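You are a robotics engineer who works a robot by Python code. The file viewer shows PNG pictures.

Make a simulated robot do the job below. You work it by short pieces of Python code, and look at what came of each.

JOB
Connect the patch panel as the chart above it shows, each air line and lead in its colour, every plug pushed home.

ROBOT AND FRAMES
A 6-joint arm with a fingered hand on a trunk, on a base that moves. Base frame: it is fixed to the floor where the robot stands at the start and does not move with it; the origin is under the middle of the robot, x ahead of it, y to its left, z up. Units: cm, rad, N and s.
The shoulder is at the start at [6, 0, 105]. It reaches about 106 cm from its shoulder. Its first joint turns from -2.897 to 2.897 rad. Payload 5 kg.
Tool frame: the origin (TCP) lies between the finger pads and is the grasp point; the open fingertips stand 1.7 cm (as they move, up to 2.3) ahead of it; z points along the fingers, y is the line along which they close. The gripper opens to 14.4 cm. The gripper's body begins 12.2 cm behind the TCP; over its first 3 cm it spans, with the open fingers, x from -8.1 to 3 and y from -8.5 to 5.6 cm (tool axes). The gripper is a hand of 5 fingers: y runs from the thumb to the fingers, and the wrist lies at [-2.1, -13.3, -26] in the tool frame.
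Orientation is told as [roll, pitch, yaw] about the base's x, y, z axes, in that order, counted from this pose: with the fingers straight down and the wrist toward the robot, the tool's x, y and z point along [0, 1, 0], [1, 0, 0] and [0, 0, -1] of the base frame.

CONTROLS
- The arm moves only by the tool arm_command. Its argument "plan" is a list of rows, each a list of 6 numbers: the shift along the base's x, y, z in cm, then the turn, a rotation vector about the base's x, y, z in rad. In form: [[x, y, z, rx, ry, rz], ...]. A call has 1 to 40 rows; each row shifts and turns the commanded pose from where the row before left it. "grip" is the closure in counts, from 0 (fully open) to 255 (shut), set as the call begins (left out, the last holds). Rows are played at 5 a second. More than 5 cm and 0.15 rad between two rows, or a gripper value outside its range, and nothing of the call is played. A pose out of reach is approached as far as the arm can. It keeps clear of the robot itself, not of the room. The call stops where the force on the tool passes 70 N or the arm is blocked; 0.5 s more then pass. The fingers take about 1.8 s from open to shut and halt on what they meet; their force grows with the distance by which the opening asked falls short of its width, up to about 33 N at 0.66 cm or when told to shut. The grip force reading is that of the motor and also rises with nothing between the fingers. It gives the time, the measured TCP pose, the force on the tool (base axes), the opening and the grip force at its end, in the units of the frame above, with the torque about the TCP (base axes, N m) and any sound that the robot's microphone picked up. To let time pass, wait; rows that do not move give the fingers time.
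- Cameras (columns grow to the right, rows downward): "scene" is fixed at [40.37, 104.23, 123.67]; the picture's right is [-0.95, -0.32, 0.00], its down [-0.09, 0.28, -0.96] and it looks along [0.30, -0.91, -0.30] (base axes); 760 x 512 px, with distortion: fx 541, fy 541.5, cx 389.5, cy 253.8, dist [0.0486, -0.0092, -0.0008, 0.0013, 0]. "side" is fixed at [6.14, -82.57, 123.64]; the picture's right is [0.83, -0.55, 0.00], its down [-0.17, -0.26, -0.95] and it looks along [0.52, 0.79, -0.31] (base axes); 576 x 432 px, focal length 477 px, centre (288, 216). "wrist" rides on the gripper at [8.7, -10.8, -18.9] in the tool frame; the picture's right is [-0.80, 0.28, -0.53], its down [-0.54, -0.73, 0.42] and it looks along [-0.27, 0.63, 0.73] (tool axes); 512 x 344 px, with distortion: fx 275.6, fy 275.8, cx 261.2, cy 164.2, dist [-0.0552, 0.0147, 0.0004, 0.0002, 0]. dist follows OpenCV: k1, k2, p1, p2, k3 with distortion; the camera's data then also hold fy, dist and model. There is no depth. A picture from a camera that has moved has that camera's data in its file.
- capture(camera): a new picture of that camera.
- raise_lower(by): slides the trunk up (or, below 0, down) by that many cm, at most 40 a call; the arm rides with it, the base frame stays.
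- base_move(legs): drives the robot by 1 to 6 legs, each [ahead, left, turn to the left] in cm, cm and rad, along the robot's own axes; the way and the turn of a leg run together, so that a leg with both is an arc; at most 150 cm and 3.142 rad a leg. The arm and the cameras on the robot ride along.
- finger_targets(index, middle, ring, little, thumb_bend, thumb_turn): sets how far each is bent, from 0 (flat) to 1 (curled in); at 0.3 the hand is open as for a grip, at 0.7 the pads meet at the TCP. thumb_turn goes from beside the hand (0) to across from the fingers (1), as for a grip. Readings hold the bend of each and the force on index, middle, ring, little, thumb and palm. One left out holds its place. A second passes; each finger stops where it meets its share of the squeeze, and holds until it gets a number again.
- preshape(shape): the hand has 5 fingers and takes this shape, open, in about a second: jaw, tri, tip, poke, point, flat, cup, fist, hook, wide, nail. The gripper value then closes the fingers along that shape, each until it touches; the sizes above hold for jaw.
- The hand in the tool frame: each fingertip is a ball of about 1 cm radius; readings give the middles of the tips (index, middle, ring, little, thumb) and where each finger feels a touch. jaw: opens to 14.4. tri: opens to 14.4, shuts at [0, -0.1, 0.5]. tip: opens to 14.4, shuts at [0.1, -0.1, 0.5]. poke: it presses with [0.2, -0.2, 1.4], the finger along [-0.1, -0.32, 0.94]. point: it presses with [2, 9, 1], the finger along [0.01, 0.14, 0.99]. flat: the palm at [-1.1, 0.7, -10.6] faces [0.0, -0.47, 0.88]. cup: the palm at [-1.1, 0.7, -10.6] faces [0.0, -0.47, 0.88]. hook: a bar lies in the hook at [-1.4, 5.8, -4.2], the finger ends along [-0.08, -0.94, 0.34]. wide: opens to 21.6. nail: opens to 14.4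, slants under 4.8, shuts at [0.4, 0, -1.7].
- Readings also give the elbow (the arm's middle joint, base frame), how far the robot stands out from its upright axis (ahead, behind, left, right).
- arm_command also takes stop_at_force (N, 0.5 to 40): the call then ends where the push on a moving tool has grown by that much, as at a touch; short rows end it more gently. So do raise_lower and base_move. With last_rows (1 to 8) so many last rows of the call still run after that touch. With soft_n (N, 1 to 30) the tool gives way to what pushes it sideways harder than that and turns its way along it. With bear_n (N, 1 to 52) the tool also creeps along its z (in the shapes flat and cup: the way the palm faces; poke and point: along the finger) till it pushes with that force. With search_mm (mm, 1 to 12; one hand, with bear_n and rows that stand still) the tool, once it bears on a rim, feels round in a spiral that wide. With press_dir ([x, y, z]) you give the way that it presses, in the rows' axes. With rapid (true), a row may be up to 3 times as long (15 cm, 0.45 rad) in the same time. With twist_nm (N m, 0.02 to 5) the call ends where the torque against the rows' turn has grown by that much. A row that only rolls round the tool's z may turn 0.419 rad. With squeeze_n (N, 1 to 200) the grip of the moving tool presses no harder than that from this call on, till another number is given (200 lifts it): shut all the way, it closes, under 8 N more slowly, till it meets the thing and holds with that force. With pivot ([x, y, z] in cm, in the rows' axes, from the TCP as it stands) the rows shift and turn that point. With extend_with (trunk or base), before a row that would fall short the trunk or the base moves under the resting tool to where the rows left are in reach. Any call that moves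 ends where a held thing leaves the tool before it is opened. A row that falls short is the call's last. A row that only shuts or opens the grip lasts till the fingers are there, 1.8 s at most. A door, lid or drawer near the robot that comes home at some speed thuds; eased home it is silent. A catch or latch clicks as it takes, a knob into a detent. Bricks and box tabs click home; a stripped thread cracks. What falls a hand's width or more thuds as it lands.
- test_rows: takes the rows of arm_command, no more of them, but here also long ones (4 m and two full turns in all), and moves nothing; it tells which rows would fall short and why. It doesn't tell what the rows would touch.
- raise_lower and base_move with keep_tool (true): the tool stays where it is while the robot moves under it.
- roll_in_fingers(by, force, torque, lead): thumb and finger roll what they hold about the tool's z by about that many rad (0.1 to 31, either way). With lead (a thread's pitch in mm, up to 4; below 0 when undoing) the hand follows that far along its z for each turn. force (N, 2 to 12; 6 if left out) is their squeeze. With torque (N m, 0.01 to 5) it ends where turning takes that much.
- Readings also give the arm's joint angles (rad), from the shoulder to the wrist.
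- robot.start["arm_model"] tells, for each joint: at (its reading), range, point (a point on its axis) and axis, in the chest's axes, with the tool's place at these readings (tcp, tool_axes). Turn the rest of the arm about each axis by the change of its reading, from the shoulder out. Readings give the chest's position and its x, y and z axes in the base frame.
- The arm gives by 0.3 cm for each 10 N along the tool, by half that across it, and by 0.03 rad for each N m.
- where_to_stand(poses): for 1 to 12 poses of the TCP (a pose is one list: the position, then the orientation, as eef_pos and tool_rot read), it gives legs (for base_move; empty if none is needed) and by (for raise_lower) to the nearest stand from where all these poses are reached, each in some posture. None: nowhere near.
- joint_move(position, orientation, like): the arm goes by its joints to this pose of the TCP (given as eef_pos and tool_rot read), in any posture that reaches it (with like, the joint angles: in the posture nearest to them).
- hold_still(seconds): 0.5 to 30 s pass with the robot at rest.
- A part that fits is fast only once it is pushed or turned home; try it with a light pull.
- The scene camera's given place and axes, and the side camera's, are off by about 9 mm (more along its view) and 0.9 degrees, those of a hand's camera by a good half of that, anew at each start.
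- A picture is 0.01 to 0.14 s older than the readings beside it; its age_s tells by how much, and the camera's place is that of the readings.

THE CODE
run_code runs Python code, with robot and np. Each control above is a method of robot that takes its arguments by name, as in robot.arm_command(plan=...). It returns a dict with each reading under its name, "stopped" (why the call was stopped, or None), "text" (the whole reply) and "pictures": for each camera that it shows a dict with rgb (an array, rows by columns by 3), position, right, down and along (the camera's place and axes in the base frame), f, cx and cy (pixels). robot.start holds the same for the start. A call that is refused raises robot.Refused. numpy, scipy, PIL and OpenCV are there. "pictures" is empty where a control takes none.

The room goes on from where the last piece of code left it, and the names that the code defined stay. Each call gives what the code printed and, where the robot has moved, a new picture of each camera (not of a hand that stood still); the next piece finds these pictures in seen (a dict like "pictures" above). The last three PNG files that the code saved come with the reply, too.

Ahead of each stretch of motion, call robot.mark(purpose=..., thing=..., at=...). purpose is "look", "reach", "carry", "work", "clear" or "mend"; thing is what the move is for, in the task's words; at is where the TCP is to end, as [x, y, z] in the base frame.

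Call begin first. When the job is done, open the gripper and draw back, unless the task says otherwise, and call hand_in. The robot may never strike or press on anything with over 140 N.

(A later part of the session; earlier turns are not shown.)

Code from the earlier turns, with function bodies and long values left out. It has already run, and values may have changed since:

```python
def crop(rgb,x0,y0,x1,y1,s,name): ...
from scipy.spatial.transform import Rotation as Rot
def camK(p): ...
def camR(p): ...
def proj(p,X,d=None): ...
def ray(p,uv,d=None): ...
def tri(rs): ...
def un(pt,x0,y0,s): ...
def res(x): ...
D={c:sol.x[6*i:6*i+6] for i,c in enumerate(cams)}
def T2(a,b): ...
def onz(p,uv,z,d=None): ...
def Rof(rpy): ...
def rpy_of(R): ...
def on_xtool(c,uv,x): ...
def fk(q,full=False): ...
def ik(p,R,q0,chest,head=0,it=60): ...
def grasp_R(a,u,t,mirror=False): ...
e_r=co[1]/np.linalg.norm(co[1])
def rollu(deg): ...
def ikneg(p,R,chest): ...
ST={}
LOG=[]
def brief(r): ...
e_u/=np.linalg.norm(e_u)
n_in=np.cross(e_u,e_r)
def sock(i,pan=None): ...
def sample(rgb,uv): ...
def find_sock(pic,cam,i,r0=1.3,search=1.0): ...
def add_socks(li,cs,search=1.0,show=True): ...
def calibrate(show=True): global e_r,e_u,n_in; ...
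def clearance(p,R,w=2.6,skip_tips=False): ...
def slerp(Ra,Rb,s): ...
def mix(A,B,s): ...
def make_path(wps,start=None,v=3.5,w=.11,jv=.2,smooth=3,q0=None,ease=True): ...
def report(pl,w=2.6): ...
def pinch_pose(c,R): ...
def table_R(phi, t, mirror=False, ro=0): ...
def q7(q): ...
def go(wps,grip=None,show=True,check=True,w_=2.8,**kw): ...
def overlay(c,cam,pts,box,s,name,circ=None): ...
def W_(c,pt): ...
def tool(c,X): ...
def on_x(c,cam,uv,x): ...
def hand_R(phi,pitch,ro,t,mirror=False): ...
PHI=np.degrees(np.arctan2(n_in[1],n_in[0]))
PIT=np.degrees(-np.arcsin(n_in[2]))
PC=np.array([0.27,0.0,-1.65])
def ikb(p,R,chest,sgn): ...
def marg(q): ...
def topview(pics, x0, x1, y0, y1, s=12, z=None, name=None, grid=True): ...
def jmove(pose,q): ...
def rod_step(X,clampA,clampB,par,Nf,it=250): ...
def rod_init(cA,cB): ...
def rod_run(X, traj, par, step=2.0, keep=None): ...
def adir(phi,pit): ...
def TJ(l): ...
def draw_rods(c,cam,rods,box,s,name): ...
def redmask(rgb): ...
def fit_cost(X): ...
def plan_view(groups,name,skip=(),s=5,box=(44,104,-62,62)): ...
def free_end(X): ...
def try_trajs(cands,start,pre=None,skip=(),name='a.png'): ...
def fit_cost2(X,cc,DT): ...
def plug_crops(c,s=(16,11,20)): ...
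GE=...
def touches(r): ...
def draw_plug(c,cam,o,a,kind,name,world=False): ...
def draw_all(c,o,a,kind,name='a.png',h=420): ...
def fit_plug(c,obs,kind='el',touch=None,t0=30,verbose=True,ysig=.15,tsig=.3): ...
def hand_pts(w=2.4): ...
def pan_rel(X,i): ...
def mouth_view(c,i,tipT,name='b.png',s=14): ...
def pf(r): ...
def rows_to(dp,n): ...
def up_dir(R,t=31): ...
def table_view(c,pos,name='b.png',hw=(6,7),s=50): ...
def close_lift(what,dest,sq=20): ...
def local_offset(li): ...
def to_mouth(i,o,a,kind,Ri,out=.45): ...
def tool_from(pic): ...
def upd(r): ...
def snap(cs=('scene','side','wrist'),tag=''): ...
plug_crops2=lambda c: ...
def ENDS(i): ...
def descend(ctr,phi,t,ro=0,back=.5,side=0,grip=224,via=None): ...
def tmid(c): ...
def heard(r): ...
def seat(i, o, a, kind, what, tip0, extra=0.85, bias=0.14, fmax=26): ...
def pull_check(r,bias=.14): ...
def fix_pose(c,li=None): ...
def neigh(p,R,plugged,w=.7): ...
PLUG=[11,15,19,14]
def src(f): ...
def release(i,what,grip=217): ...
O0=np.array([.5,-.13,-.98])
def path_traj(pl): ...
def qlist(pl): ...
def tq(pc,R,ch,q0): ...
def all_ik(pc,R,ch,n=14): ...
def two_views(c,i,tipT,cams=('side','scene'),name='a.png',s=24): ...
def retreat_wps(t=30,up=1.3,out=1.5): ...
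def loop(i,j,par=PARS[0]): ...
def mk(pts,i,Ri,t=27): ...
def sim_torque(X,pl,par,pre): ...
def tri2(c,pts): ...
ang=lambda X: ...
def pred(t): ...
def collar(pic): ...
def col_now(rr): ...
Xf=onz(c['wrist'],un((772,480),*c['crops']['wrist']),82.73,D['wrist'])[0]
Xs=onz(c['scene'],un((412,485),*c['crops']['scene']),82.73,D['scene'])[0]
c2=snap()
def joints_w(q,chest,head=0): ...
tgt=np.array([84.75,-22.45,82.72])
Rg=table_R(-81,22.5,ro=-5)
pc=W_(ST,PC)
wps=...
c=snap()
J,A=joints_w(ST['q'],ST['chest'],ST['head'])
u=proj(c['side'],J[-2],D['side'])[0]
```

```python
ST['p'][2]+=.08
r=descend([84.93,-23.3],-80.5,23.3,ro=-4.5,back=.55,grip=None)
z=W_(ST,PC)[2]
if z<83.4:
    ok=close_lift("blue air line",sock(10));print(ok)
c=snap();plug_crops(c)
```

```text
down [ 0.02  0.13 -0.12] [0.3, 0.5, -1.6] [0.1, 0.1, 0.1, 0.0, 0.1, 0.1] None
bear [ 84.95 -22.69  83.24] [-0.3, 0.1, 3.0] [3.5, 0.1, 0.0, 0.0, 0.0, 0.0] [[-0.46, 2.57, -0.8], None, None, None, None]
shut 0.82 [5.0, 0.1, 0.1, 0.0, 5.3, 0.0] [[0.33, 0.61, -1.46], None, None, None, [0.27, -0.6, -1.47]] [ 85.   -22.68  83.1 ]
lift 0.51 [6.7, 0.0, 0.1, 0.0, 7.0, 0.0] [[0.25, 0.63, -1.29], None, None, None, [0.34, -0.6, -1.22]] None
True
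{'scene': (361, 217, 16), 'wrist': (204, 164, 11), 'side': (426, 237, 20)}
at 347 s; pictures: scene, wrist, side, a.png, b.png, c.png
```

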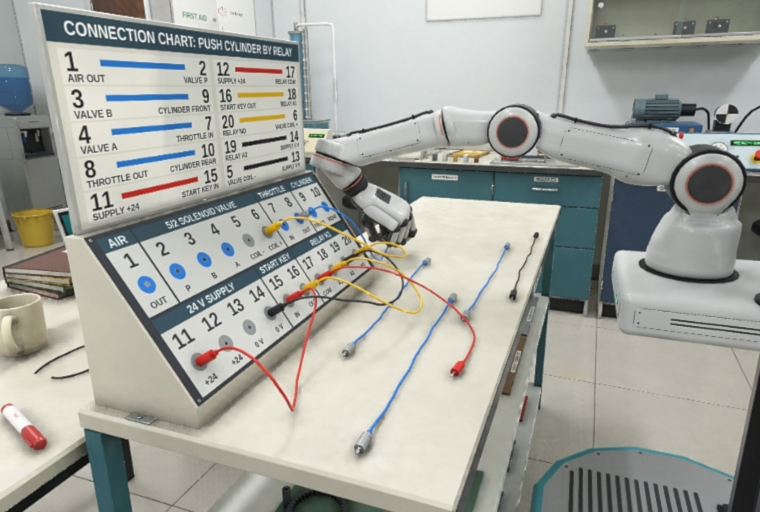

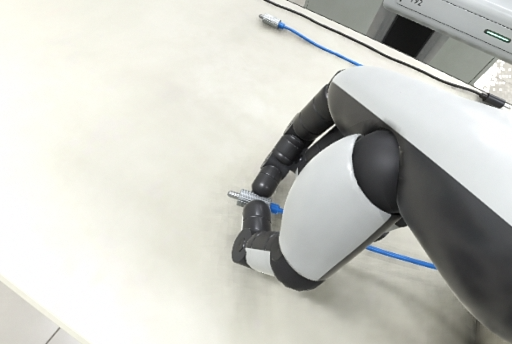

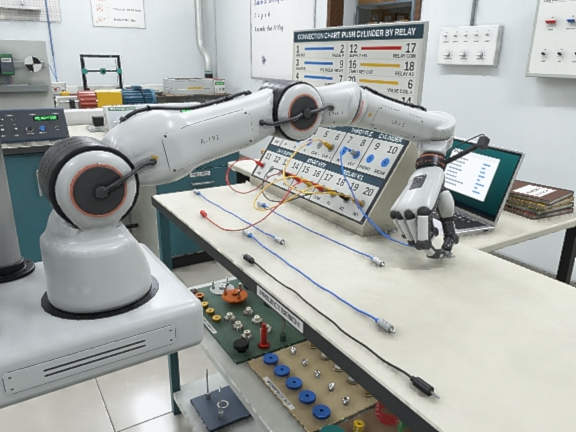

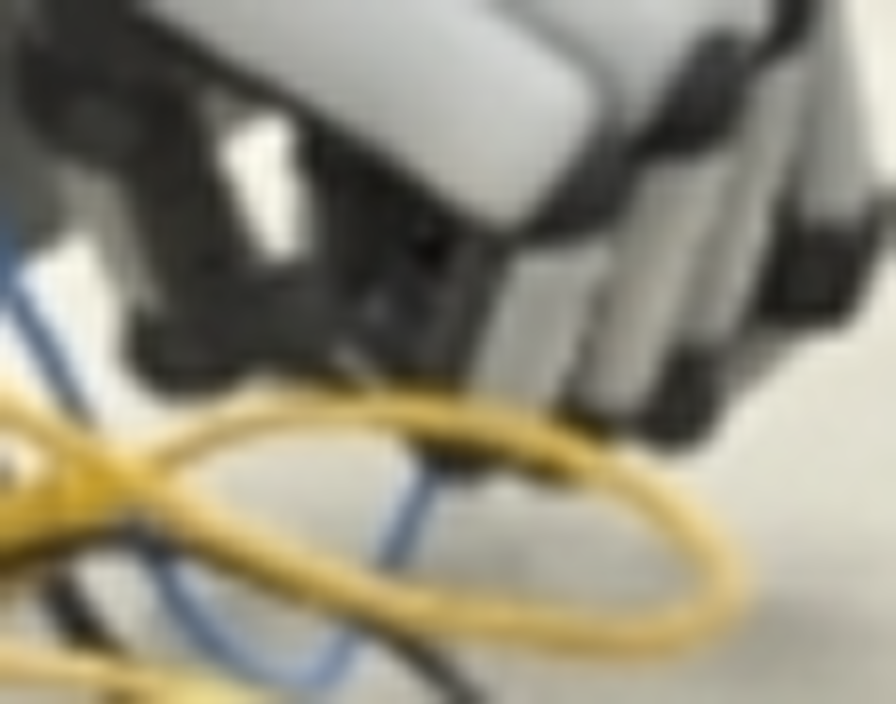

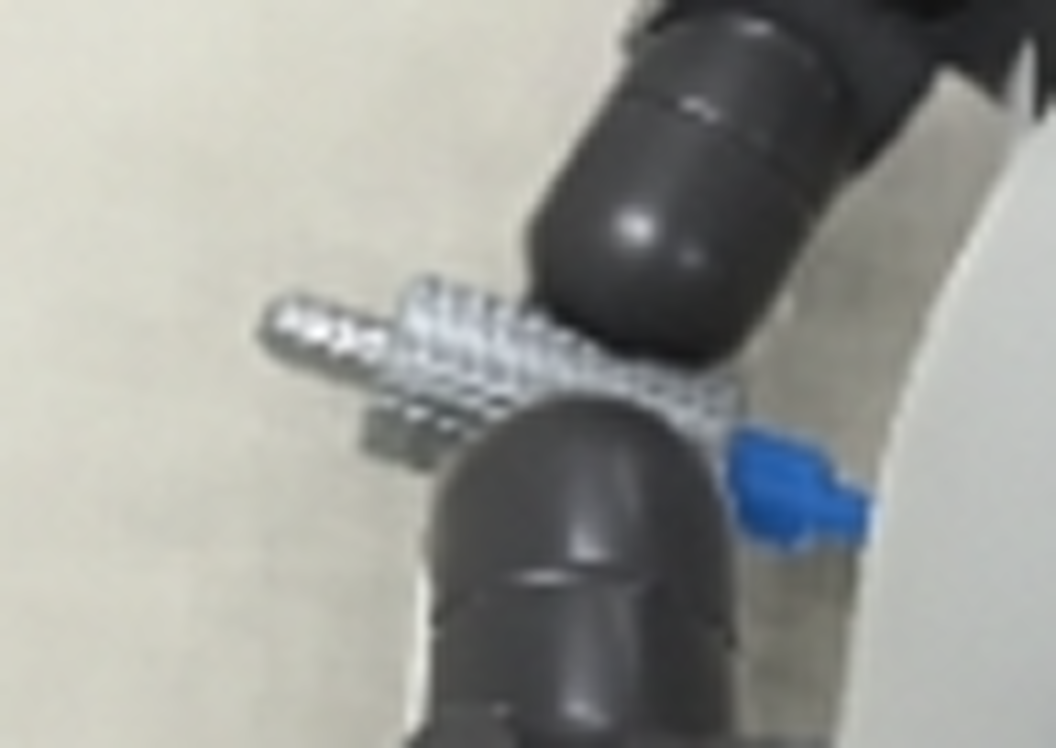

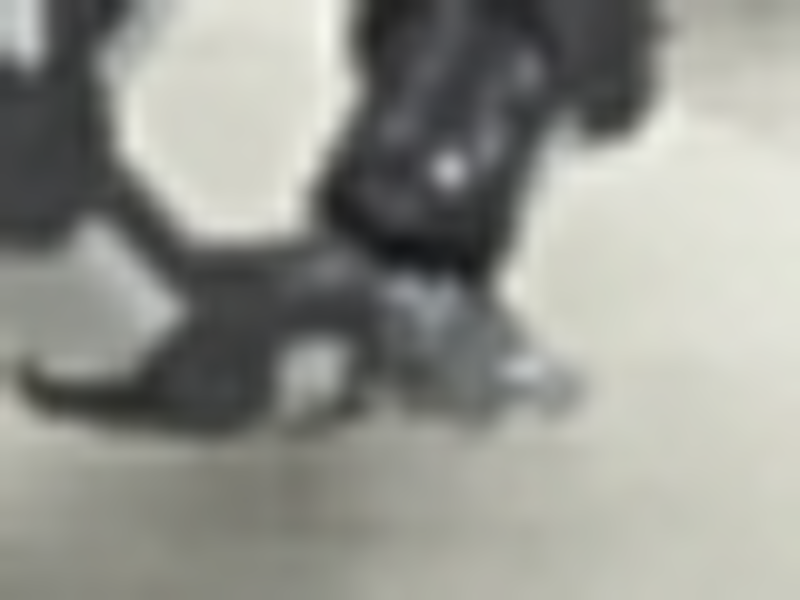

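```python
Ri=hand_R(PHI,PIT,41,27)
W1=mk([((79,-21,92),(-72,0,-5)),((74,-11,104),(-32,20,12)),((81,0,107),(-5,32,38))],10,Ri,25)
pl=make_path(W1,v=3.2);report(pl,1)
p=sock(10)-1.3*n_in-Ri@O0;print(ik(p,Ri,pl['Q'][-1],ST['chest'],ST['head']),neigh(p,Ri,PLUG))
assert ik(p,Ri,pl['Q'][-1],ST['chest'],ST['head'])[0][2]>.45
r=go(W1,v=3.2,w_=1,show=False)
c=snap();add_socks(len(LOG)-1,['wrist']);fix_pose(c);plug_crops(c);print(r['stopped'],r['finger forces'],ST['p']-pl['end'][0])
```

```text
rows 21 ikerr 0.0001 clear(table,panel,chart) [2.   1.95 1.46] 
 qmin [-0.54  0.61  0.59 -1.94  2.08  0.93] qmax [-0.02  1.23  1.3  -1.17  2.41  2.43] end [-0.54  0.96  0.91 -1.94  2.22  0.93]
(array([-0.52,  1.11,  0.68, -1.97,  2.25,  0.83]), np.float64(3.135939844139704e-05)) [(8, (1.26, 18))]
86 wrist 8:(-0.09,0.08,r1.27) 9:(-0.20,0.11,r1.24) 10:(-0.31,0.11,r1.24)
pose fix [-0.03 -0.01  0.09] [-0.   -0.   -0.05] cost 1.0 n 3
{'scene': (313, 174, 16), 'wrist': (204, 164, 11), 'side': (353, 139, 20)}
None [10.6, 0.0, 0.0, 0.0, 11.1, 0.0] [-0.17  0.1   0.03]
at 352 s; pictures: scene, wrist, side, a.png, b.png, c.png
```

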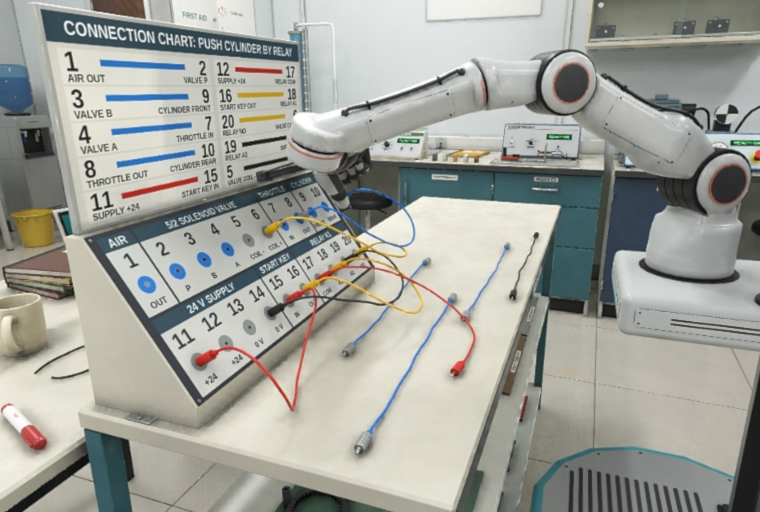

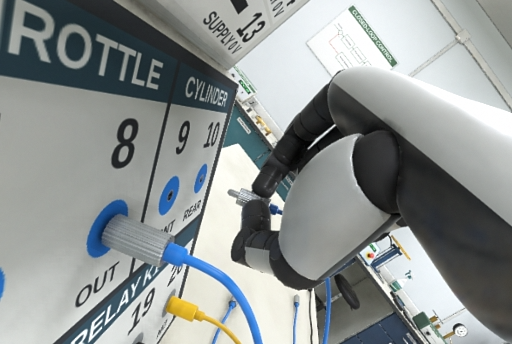

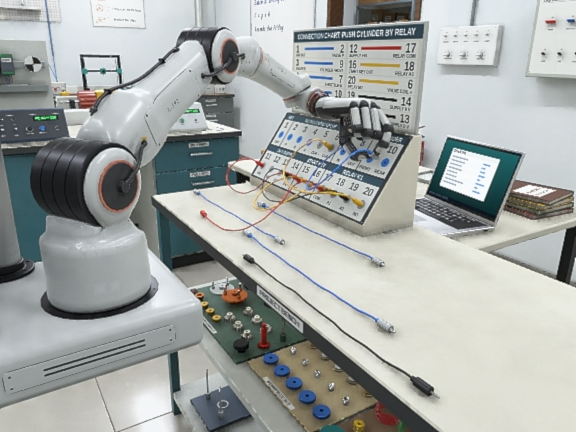

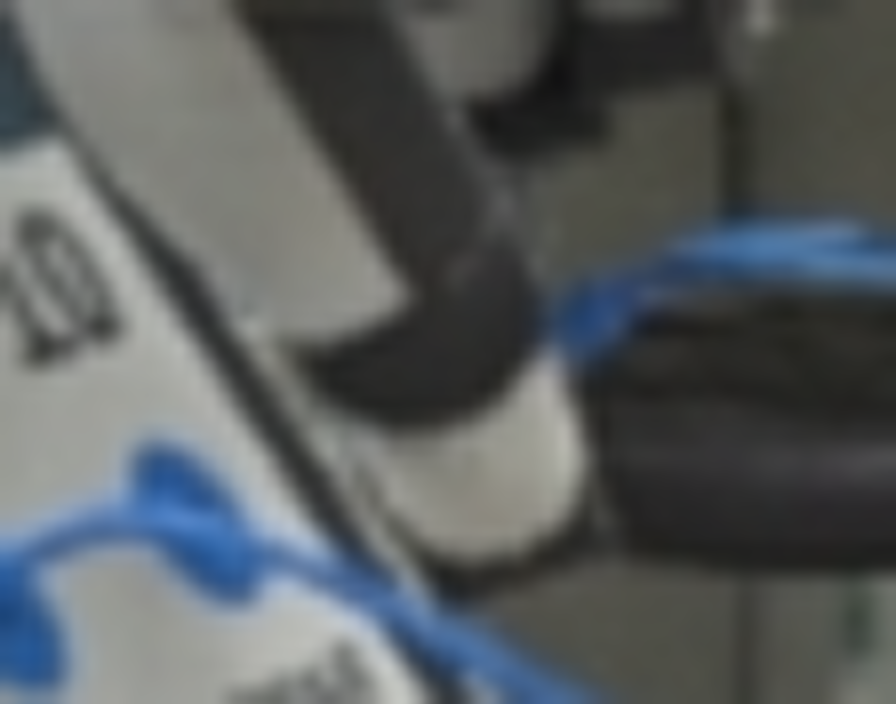

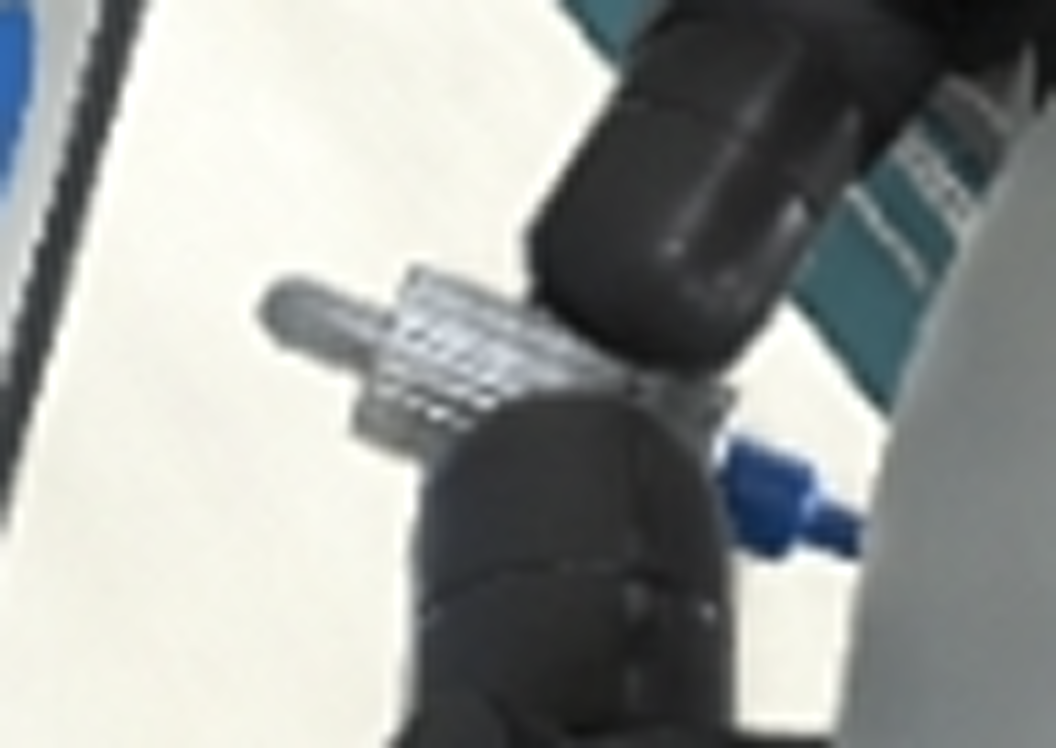

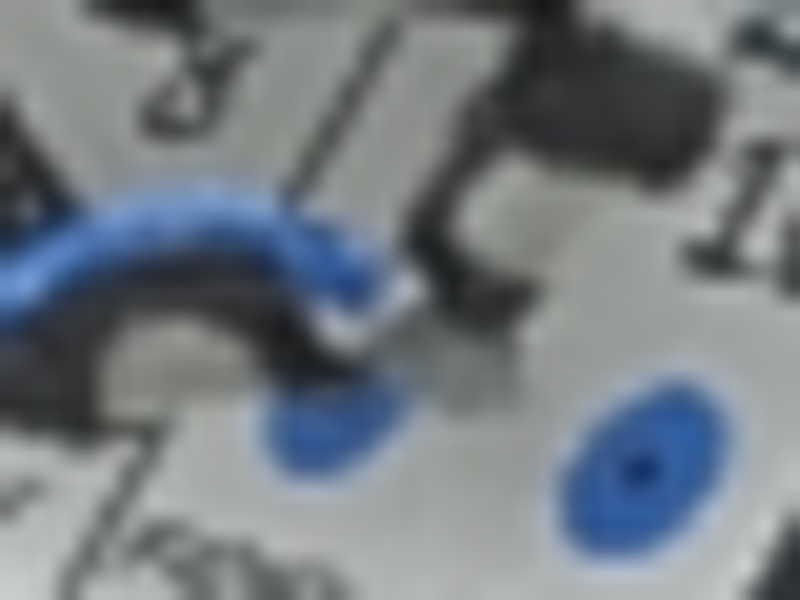

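```python
obs=[('wrist','tip',(257,300),.3),('wrist','front',(381,348),.5),('wrist','rear',(705,472),.8),('wrist','rel',(797,514),.8),('wrist','r',(440,270),.4),('wrist','r',(375,442),.4),('wrist','r',(722,385),.5),
('scene','ax',(590,322),.7),('scene','ax',(645,287),.8),('side','r',(445,410),.7),('side','ax',(342,277),.5),('side','ax',(295,240),.7)]
o,a=fit_plug(c,obs,'air',touch=tmid(c),t0=20,tsig=.05,ysig=.06);draw_all(c,o,a,'air')
def seat_view(c,cam,i,kind,name,hw=(50,38),s=9):
    g=GE[kind];ang=np.linspace(0,2*np.pi,25)[:-1];ring=lambda d,r_:[sock(i)-n_in*d+r_*(np.cos(t)*e_r+np.sin(t)*e_u) for t in ang]
    u=proj(c[cam],sock(i)-1.5*n_in,D[cam])[0]
    return overlay(c,cam,ring(0,1.26)+ring(0,g['r'])+ring(2.6,g['r']),(max(0,u[0]-hw[0]),max(0,u[1]-hw[1]),u[0]+hw[0],u[1]+hw[1]),s,name)[0]
_=seat_view(c,'wrist',8,'air','b.png',hw=(62,46),s=8)
```

```text
centre [ 0.69  0.01 -0.75] t 19.5 yaw -0.4 tip [ 2.78 -0.01 -0.01] sd [0.03 0.06 0.09 2.41 1.59] cost 4.3
at 352 s; pictures: a.png, b.png
```

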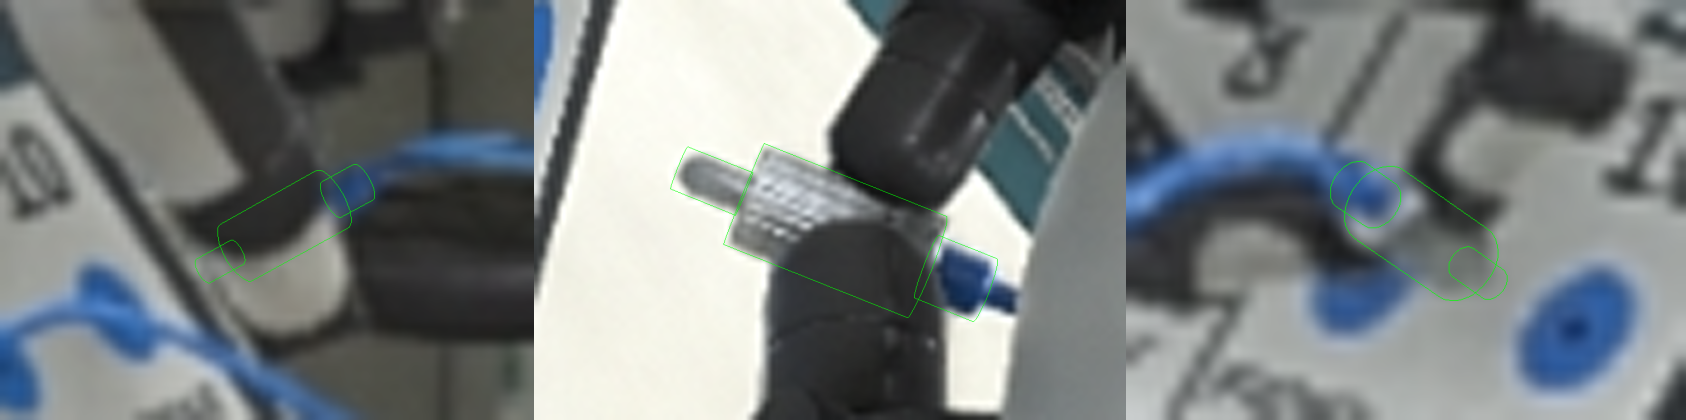

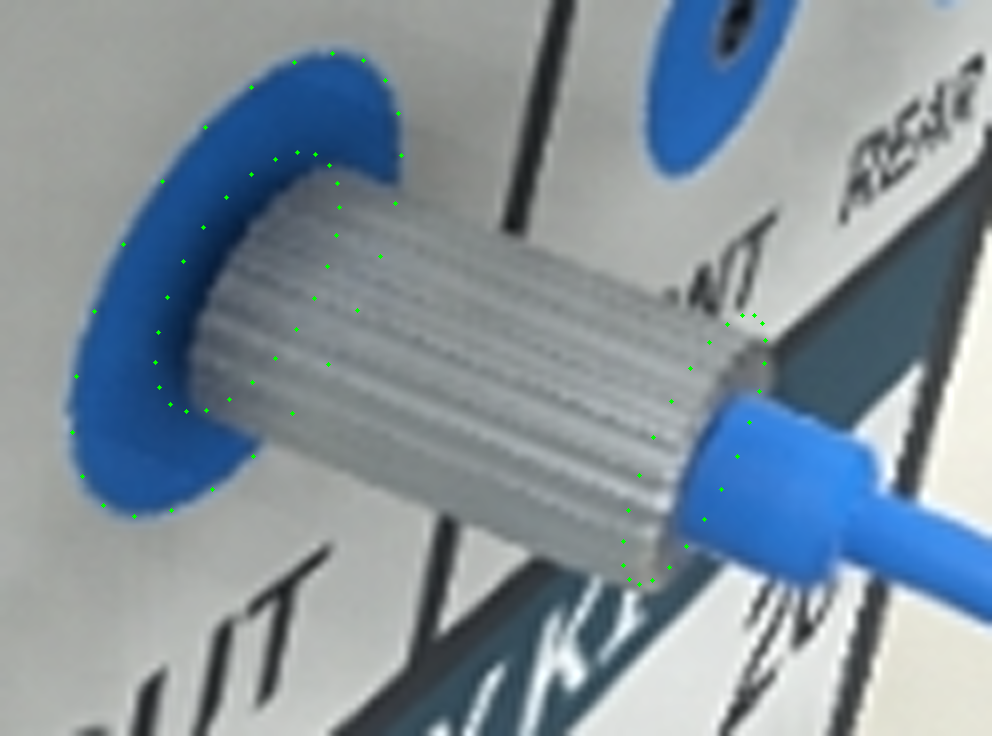

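```python
_=seat_view(LOG[75],'wrist',6,'el','b.png',hw=(62,46),s=8)
GE['air'].update(r=.675,rr=.41,rp=.28)
o,a=fit_plug(c,obs,'air',touch=tmid(c),t0=20,tsig=.05,ysig=.06);draw_all(c,o,a,'air')
```

```text
centre [ 0.7  -0.   -0.79] t 19.0 yaw -0.9 tip [ 2.8  -0.04 -0.06] sd [0.03 0.06 0.09 2.41 1.59] cost 2.5
at 352 s; pictures: b.png, a.png
```

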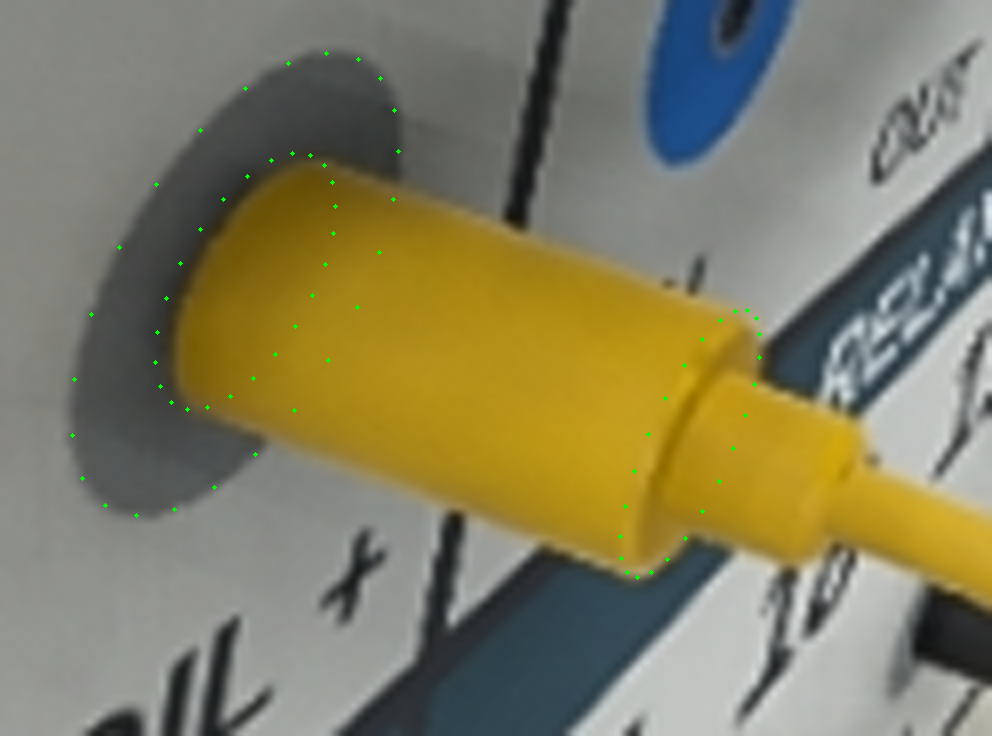

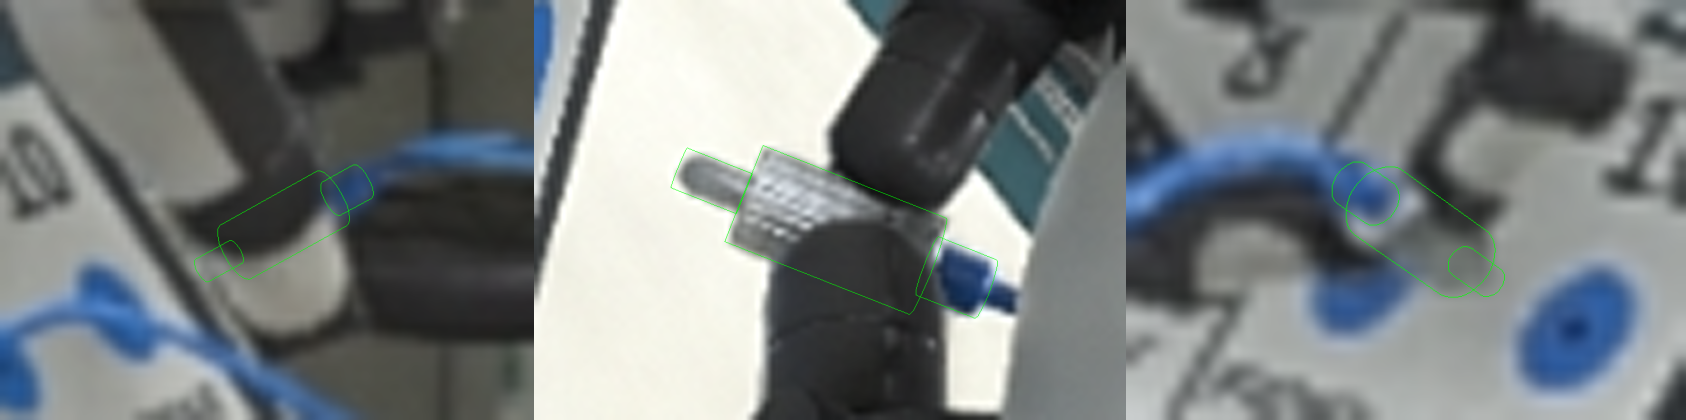

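```python
for t_,ro in ((26,41),(26,44),(26.5,41)):
    Ri=hand_R(PHI,PIT,ro,t_);p=sock(10)-1.3*n_in-Ri@o;print(t_,ro,clearance(p,Ri,.7,True)[0],neigh(p,Ri,PLUG))
c,tipT=to_mouth(10,o,a,'air',hand_R(PHI,PIT,41,26.3),out=.5);c=snap(tag='mouth10');two_views(c,10,tipT);print(ST['r']['finger forces'])
```

```text
26 41 [15.11  0.13  0.87] [(8, (1.15, 18))]
26 44 [14.92  0.14  1.55] [(8, (0.93, 18))]
26.5 41 [15.11  0.32  1.02] [(8, (1.18, 18))]
home clearance (array([15.11,  0.24,  0.96]), (np.int64(12), np.int64(56), np.int64(56))) misalign 7.2
tip [0.12 0.02 0.36] None [-0.9, -0.2, -0.1]
(201, 164, 12)
[7.7, 0.0, 0.1, 0.0, 8.0, 0.0]
at 354 s; pictures: scene, wrist, side, b.png, a.png
```

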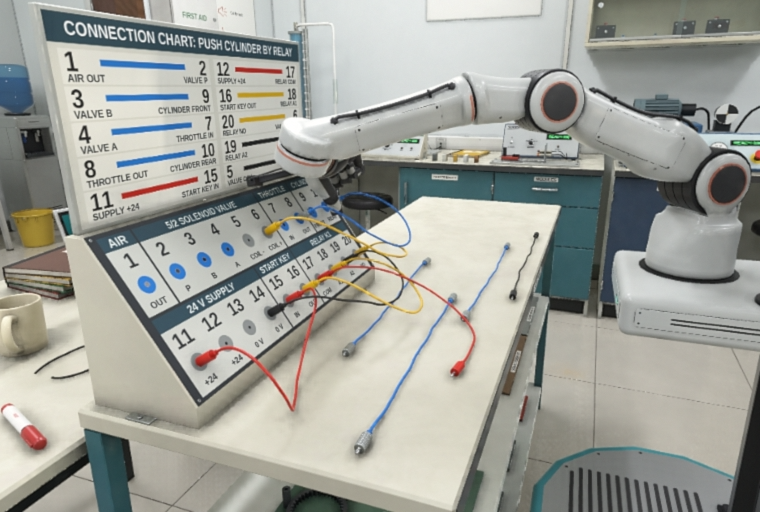

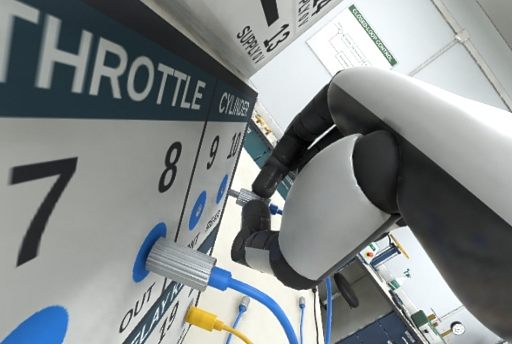

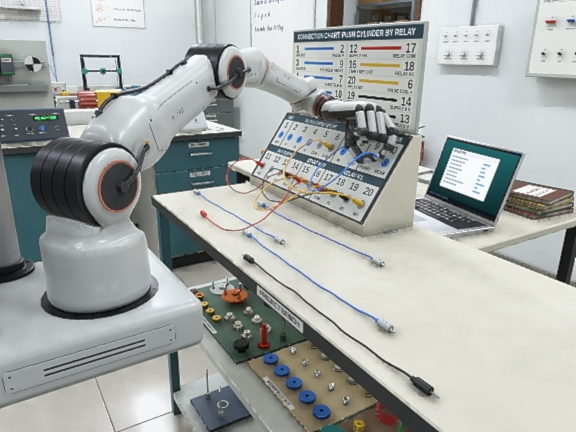

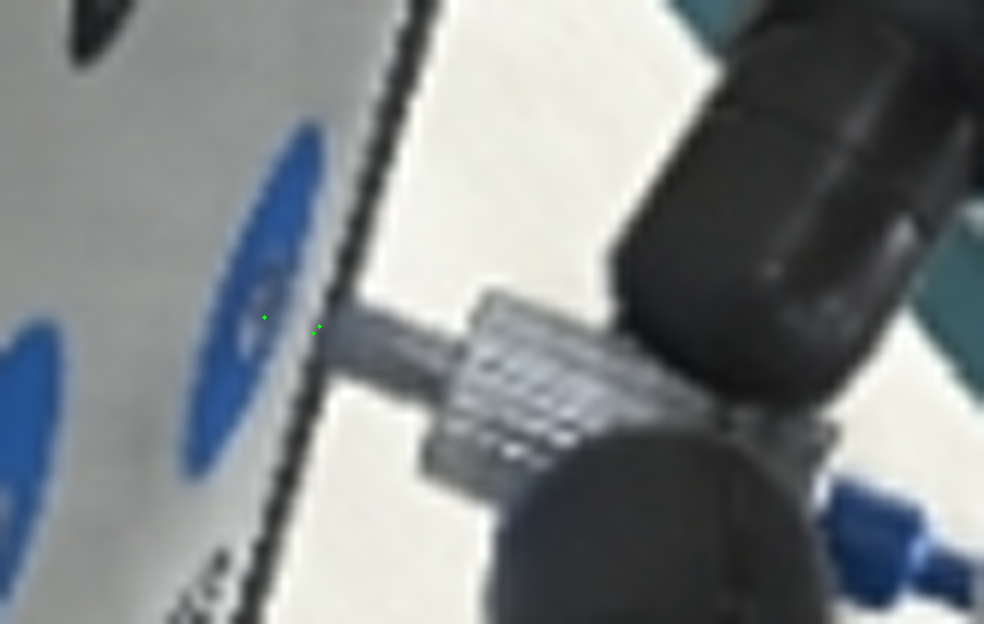

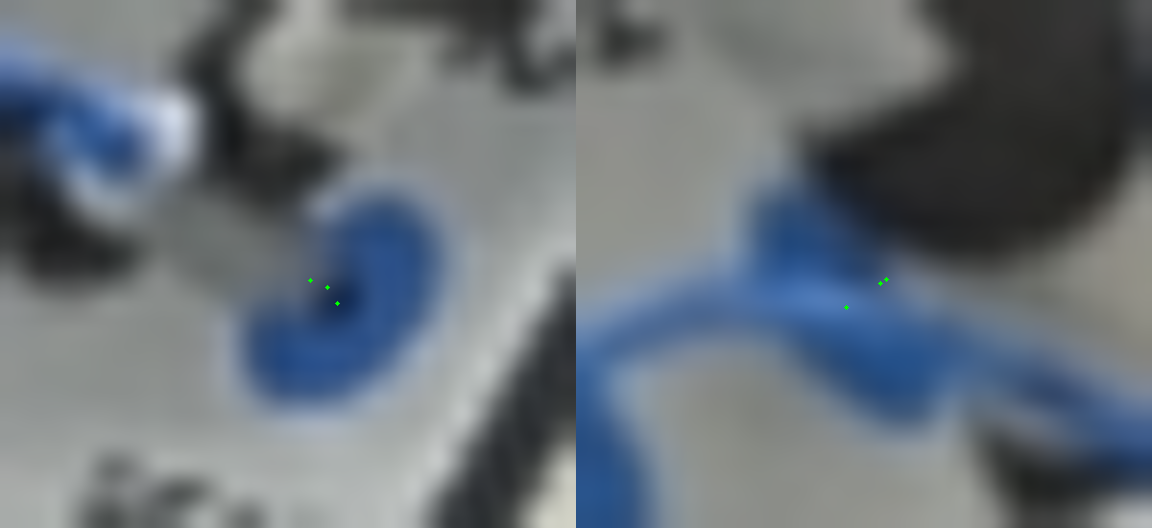

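```python
ok,r=seat(10,o,a,'air',"blue air line",[.03,-.03,.47],extra=.8)
if ok:r=pull_check(r)
print(r['finger forces'],r['width'])
c=snap();mouth_view(c,10,tipT,s=12)
```

```text
entered: tip [ 0.1   0.09 -0.35] F [-1.08 -0.03  0.74] None
t 358.0 p [89.37, 1.5, 98.68] rot [-0.28, -0.568, -1.142] F [-13.2, -2.7, 8.5] w 0.3 ff [32.6, 0.0, 0.0, 0.0, 30.1, 0.0] stop None
   > mean force: [-14.77, -3.16, 9.01]
   > touch: [[0.26, 0.72, -0.81], -, -, -, [0.24, -0.67, -1.02]]
   > joints allow a turn about the tool's z of: [0.0, -2.443]
   > heard: snap
centre [0.05 0.04 0.83] F [ 3.52 -1.05 17.2 ]
pull [-1.81  0.38 -4.87] []
[30.9, 0.0, 0.1, 0.1, 30.8, 0.0] 0.33
(201, 164, 12)
at 359 s; pictures: scene, wrist, side, b.png
```

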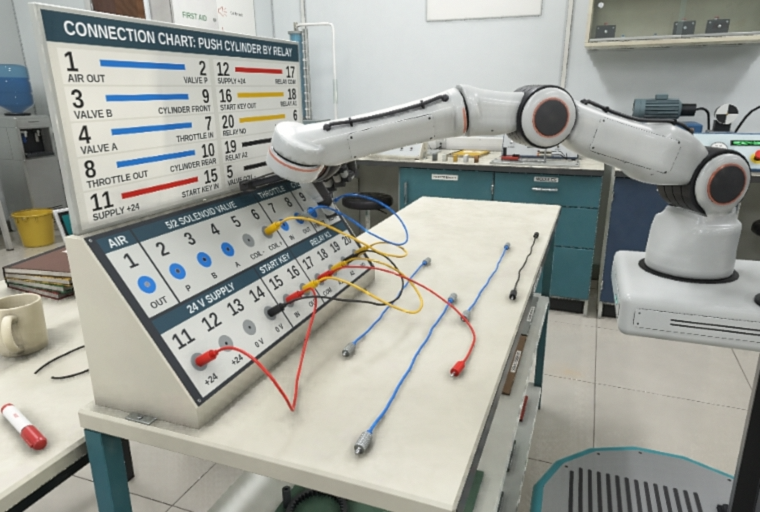

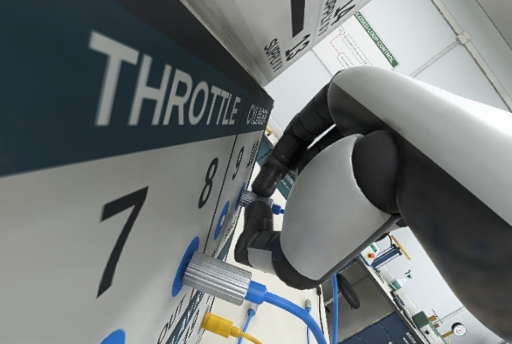

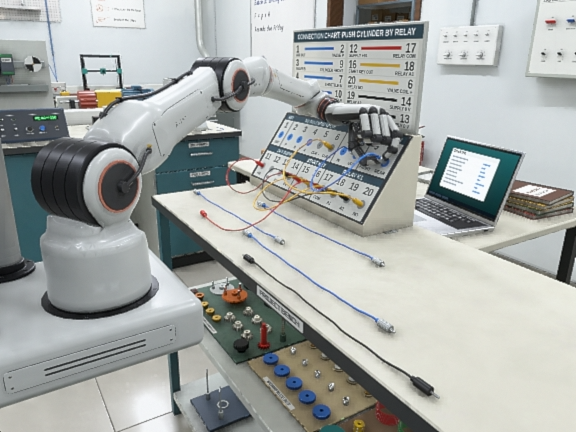

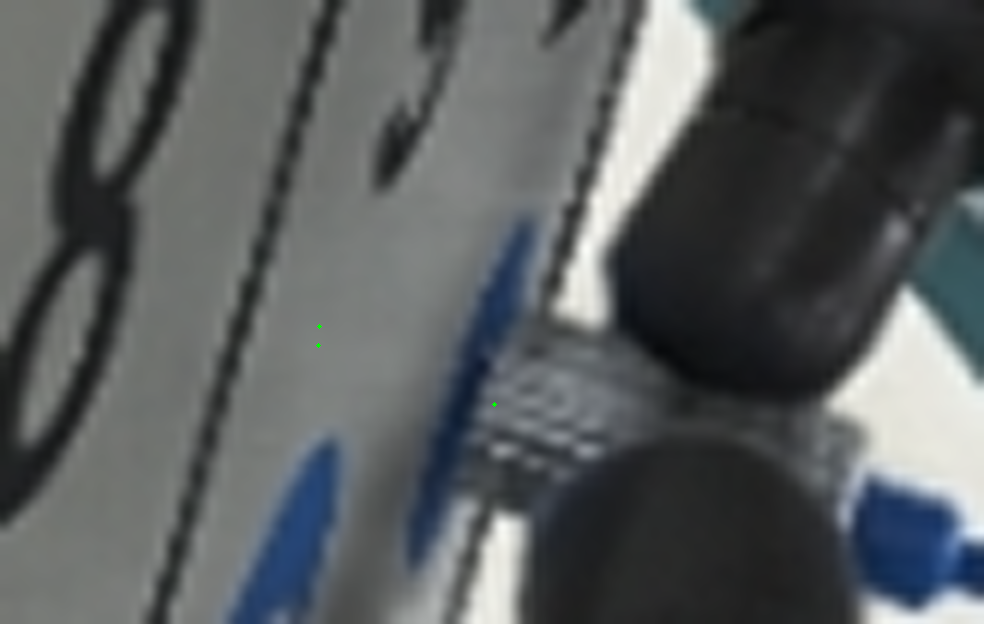

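```python
PLUG.append(10)
an=np.linspace(0,2*np.pi,40);fp=[[10.5+32*np.cos(t),45+32*np.sin(t),z] for t in an for z in (0,)]
_=overlay(LOG[0],'side',fp,(0,60,330,431),2.6,'a.png');_=overlay(c,'scene',fp+[[10.5+32*np.cos(t),45+32*np.sin(t),25] for t in an],(430,200,759,511),3,'b.png')
tgt=np.array([54.9,32.5,82.72]);Rg=table_R(82,27,ro=-1)
w1=retreat_wps(t=26.3,up=1,out=1.8)+[pinch_pose([76,-2,108],hand_R(10,33,15,28)),pinch_pose([66,-12,104],hand_R(50,30,-20,30))]
pl1=make_path(w1);report(pl1,2)
ch0=ST['chest'].copy();ST['chest']=np.array([10.5,45,106.]);st=(pl1['end'][0]+ST['chest']-ch0,pl1['end'][1])
w2=[pinch_pose([58,36,95],hand_R(72,22,-18,30)),pinch_pose(tgt+[0,0,6],Rg),pinch_pose(tgt+[0,0,1.6],Rg)]
pl2=make_path(w2,start=st,q0=pl1['Q'][-1]);report(pl2,2);qlist(pl2);ST['chest']=ch0
```

```text
rows 13 ikerr 0.0001 clear(table,panel,chart) [14.54 -0.12  0.66] 
 qmin [-0.56 -0.05  0.65 -2.04  1.24  0.71] qmax [-0.04  1.13  1.97 -0.67  2.35  1.2 ] end [-0.04 -0.05  1.97 -0.67  1.24  0.71]
rows 15 ikerr 0.0000 clear(table,panel,chart) [ 1.29 19.46 27.23] 
 qmin [-0.04 -0.14  1.97 -0.67  0.6  -1.93] qmax [0.79 0.21 2.45 1.19 1.24 0.71] end [ 0.79  0.21  2.45  1.19  0.83 -1.93]
[ 63.41  43.73 103.99] [-0.04 -0.05  1.97 -0.67  1.24  0.71]
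[ 62.58  42.54 102.61] [ 0.   -0.07  2.03 -0.62  1.14  0.65]
[ 61.19  40.56 100.3 ] [ 0.07 -0.11  2.11 -0.52  1.01  0.53]
[59.91 38.75 98.15] [ 0.12 -0.12  2.15 -0.45  0.94  0.44]
[58.95 37.43 96.52] [ 0.18 -0.13  2.21 -0.35  0.85  0.31]
[58.24 36.49 95.28] [ 0.24 -0.14  2.25 -0.23  0.77  0.16]
[57.7  35.79 94.31] [ 0.3  -0.14  2.29 -0.1   0.7  -0.  ]
[57.26 35.24 93.5 ] [ 0.38 -0.13  2.34  0.11  0.64 -0.27]
[56.89 34.78 92.78] [ 0.44 -0.13  2.37  0.28  0.61 -0.48]
[56.54 34.38 92.11] [ 0.53 -0.1   2.41  0.55  0.61 -0.83]
[56.22 34.02 91.45] [ 0.59 -0.07  2.43  0.72  0.64 -1.07]
[55.88 33.64 90.69] [ 0.64 -0.04  2.44  0.84  0.68 -1.27]
[55.52 33.22 89.73] [ 0.7   0.01  2.45  0.96  0.74 -1.49]
[55.14 32.78 88.4 ] [ 0.74  0.04  2.45  1.    0.78 -1.61]
[54.9 32.5 85.7] [ 0.78  0.12  2.45  1.09  0.84 -1.79]
[54.9  32.5  84.32] [ 0.79  0.21  2.45  1.19  0.83 -1.93]
at 359 s; pictures: a.png, b.png
```

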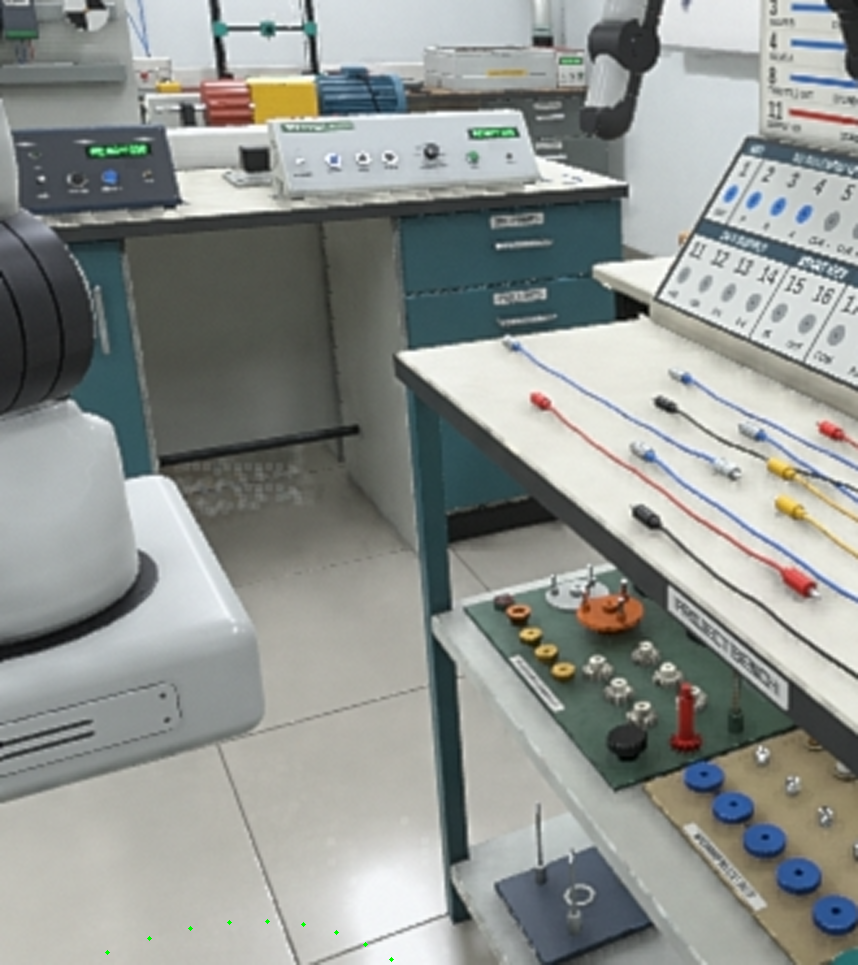

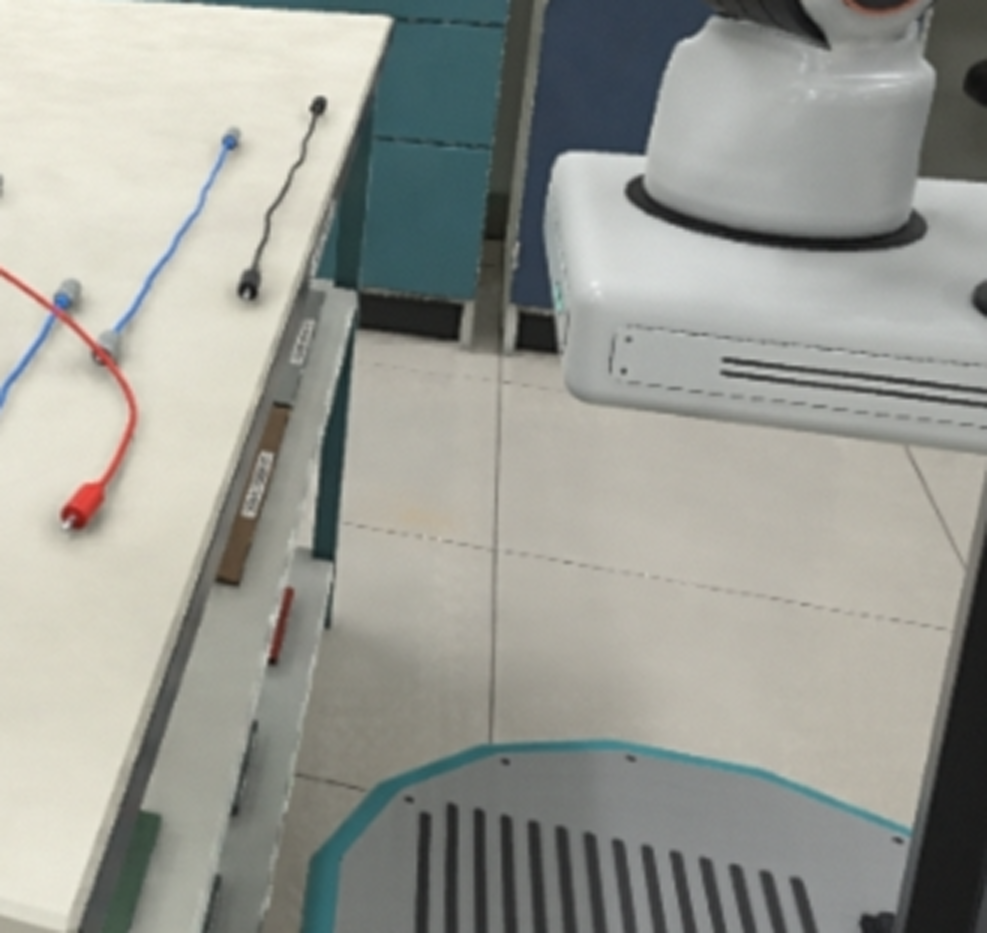

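```python
print(np.array([clearance(p,R,2,True)[0] for p,R in pl1['poses']])[:5])
r=release(10,"blue air line",221)
robot.mark(purpose="reach",thing="red lead",at=[float(x) for x in pinch_pose(tgt+[0,0,.4],Rg)[0]])
r=go(w1,w_=2,check=False,show=False);print(r['stopped'],r['force'])
assert not r['stopped']
r=upd(robot.base_move(legs=[[-2.2,56,0]]));print(r['stopped'],r['robot x, y, heading'],ST['chest'])
assert not r['stopped']
r=go(w2,w_=2)
c=snap();table_view(c,tgt)
```

```text
[[14.54 -0.12  0.66]
 [16.11  1.57  1.62]
 [18.77  4.34  3.09]
 [20.58  7.57  5.22]
 [21.81  9.9   7.47]]
open 2.05 [0.0, 0.0, 0.1, 0.0, 0.1, 0.1] [-0.3, -1.9, 0.3]
None [-0.4, -0.2, -0.7]
None [10.66, 45.06, -0.003] [ 10.74  45.26 106.06]
rows 15 ikerr 0.0000 clear(table,panel,chart) [ 1.29 19.46 27.  ] 
 qmin [-0.04 -0.14  1.97 -0.67  0.61 -1.93] qmax [0.8  0.21 2.45 1.18 1.23 0.71] end [ 0.8   0.21  2.45  1.18  0.83 -1.93]
test: every row is in reach
fingertips at the last pose, as now bent (base frame): [[56.9, 32.5, 84.2], [53.7, 29.0, 88.2], [53.0, 26.6, 88.2], [52.5, 24.8, 88.3], [52.7, 32.9, 84.4]]
t 371.5 p [54.83, 33.21, 82.8] rot [0.476, 0.02, -0.138] F [0.0, 1.1, -0.1] w 1.92 ff [0.0, 0.1, 0.0, 0.1, 0.0, 0.0] stop None
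   > joints allow a turn about the tool's z of: [0.524, -1.222]
   miss [-0.13 -0.03  0.03] [0.44 0.11 0.17] q [ 0.79  0.21  2.45  1.17  0.84 -1.92]
at 372 s; pictures: scene, wrist, side, b.png
```

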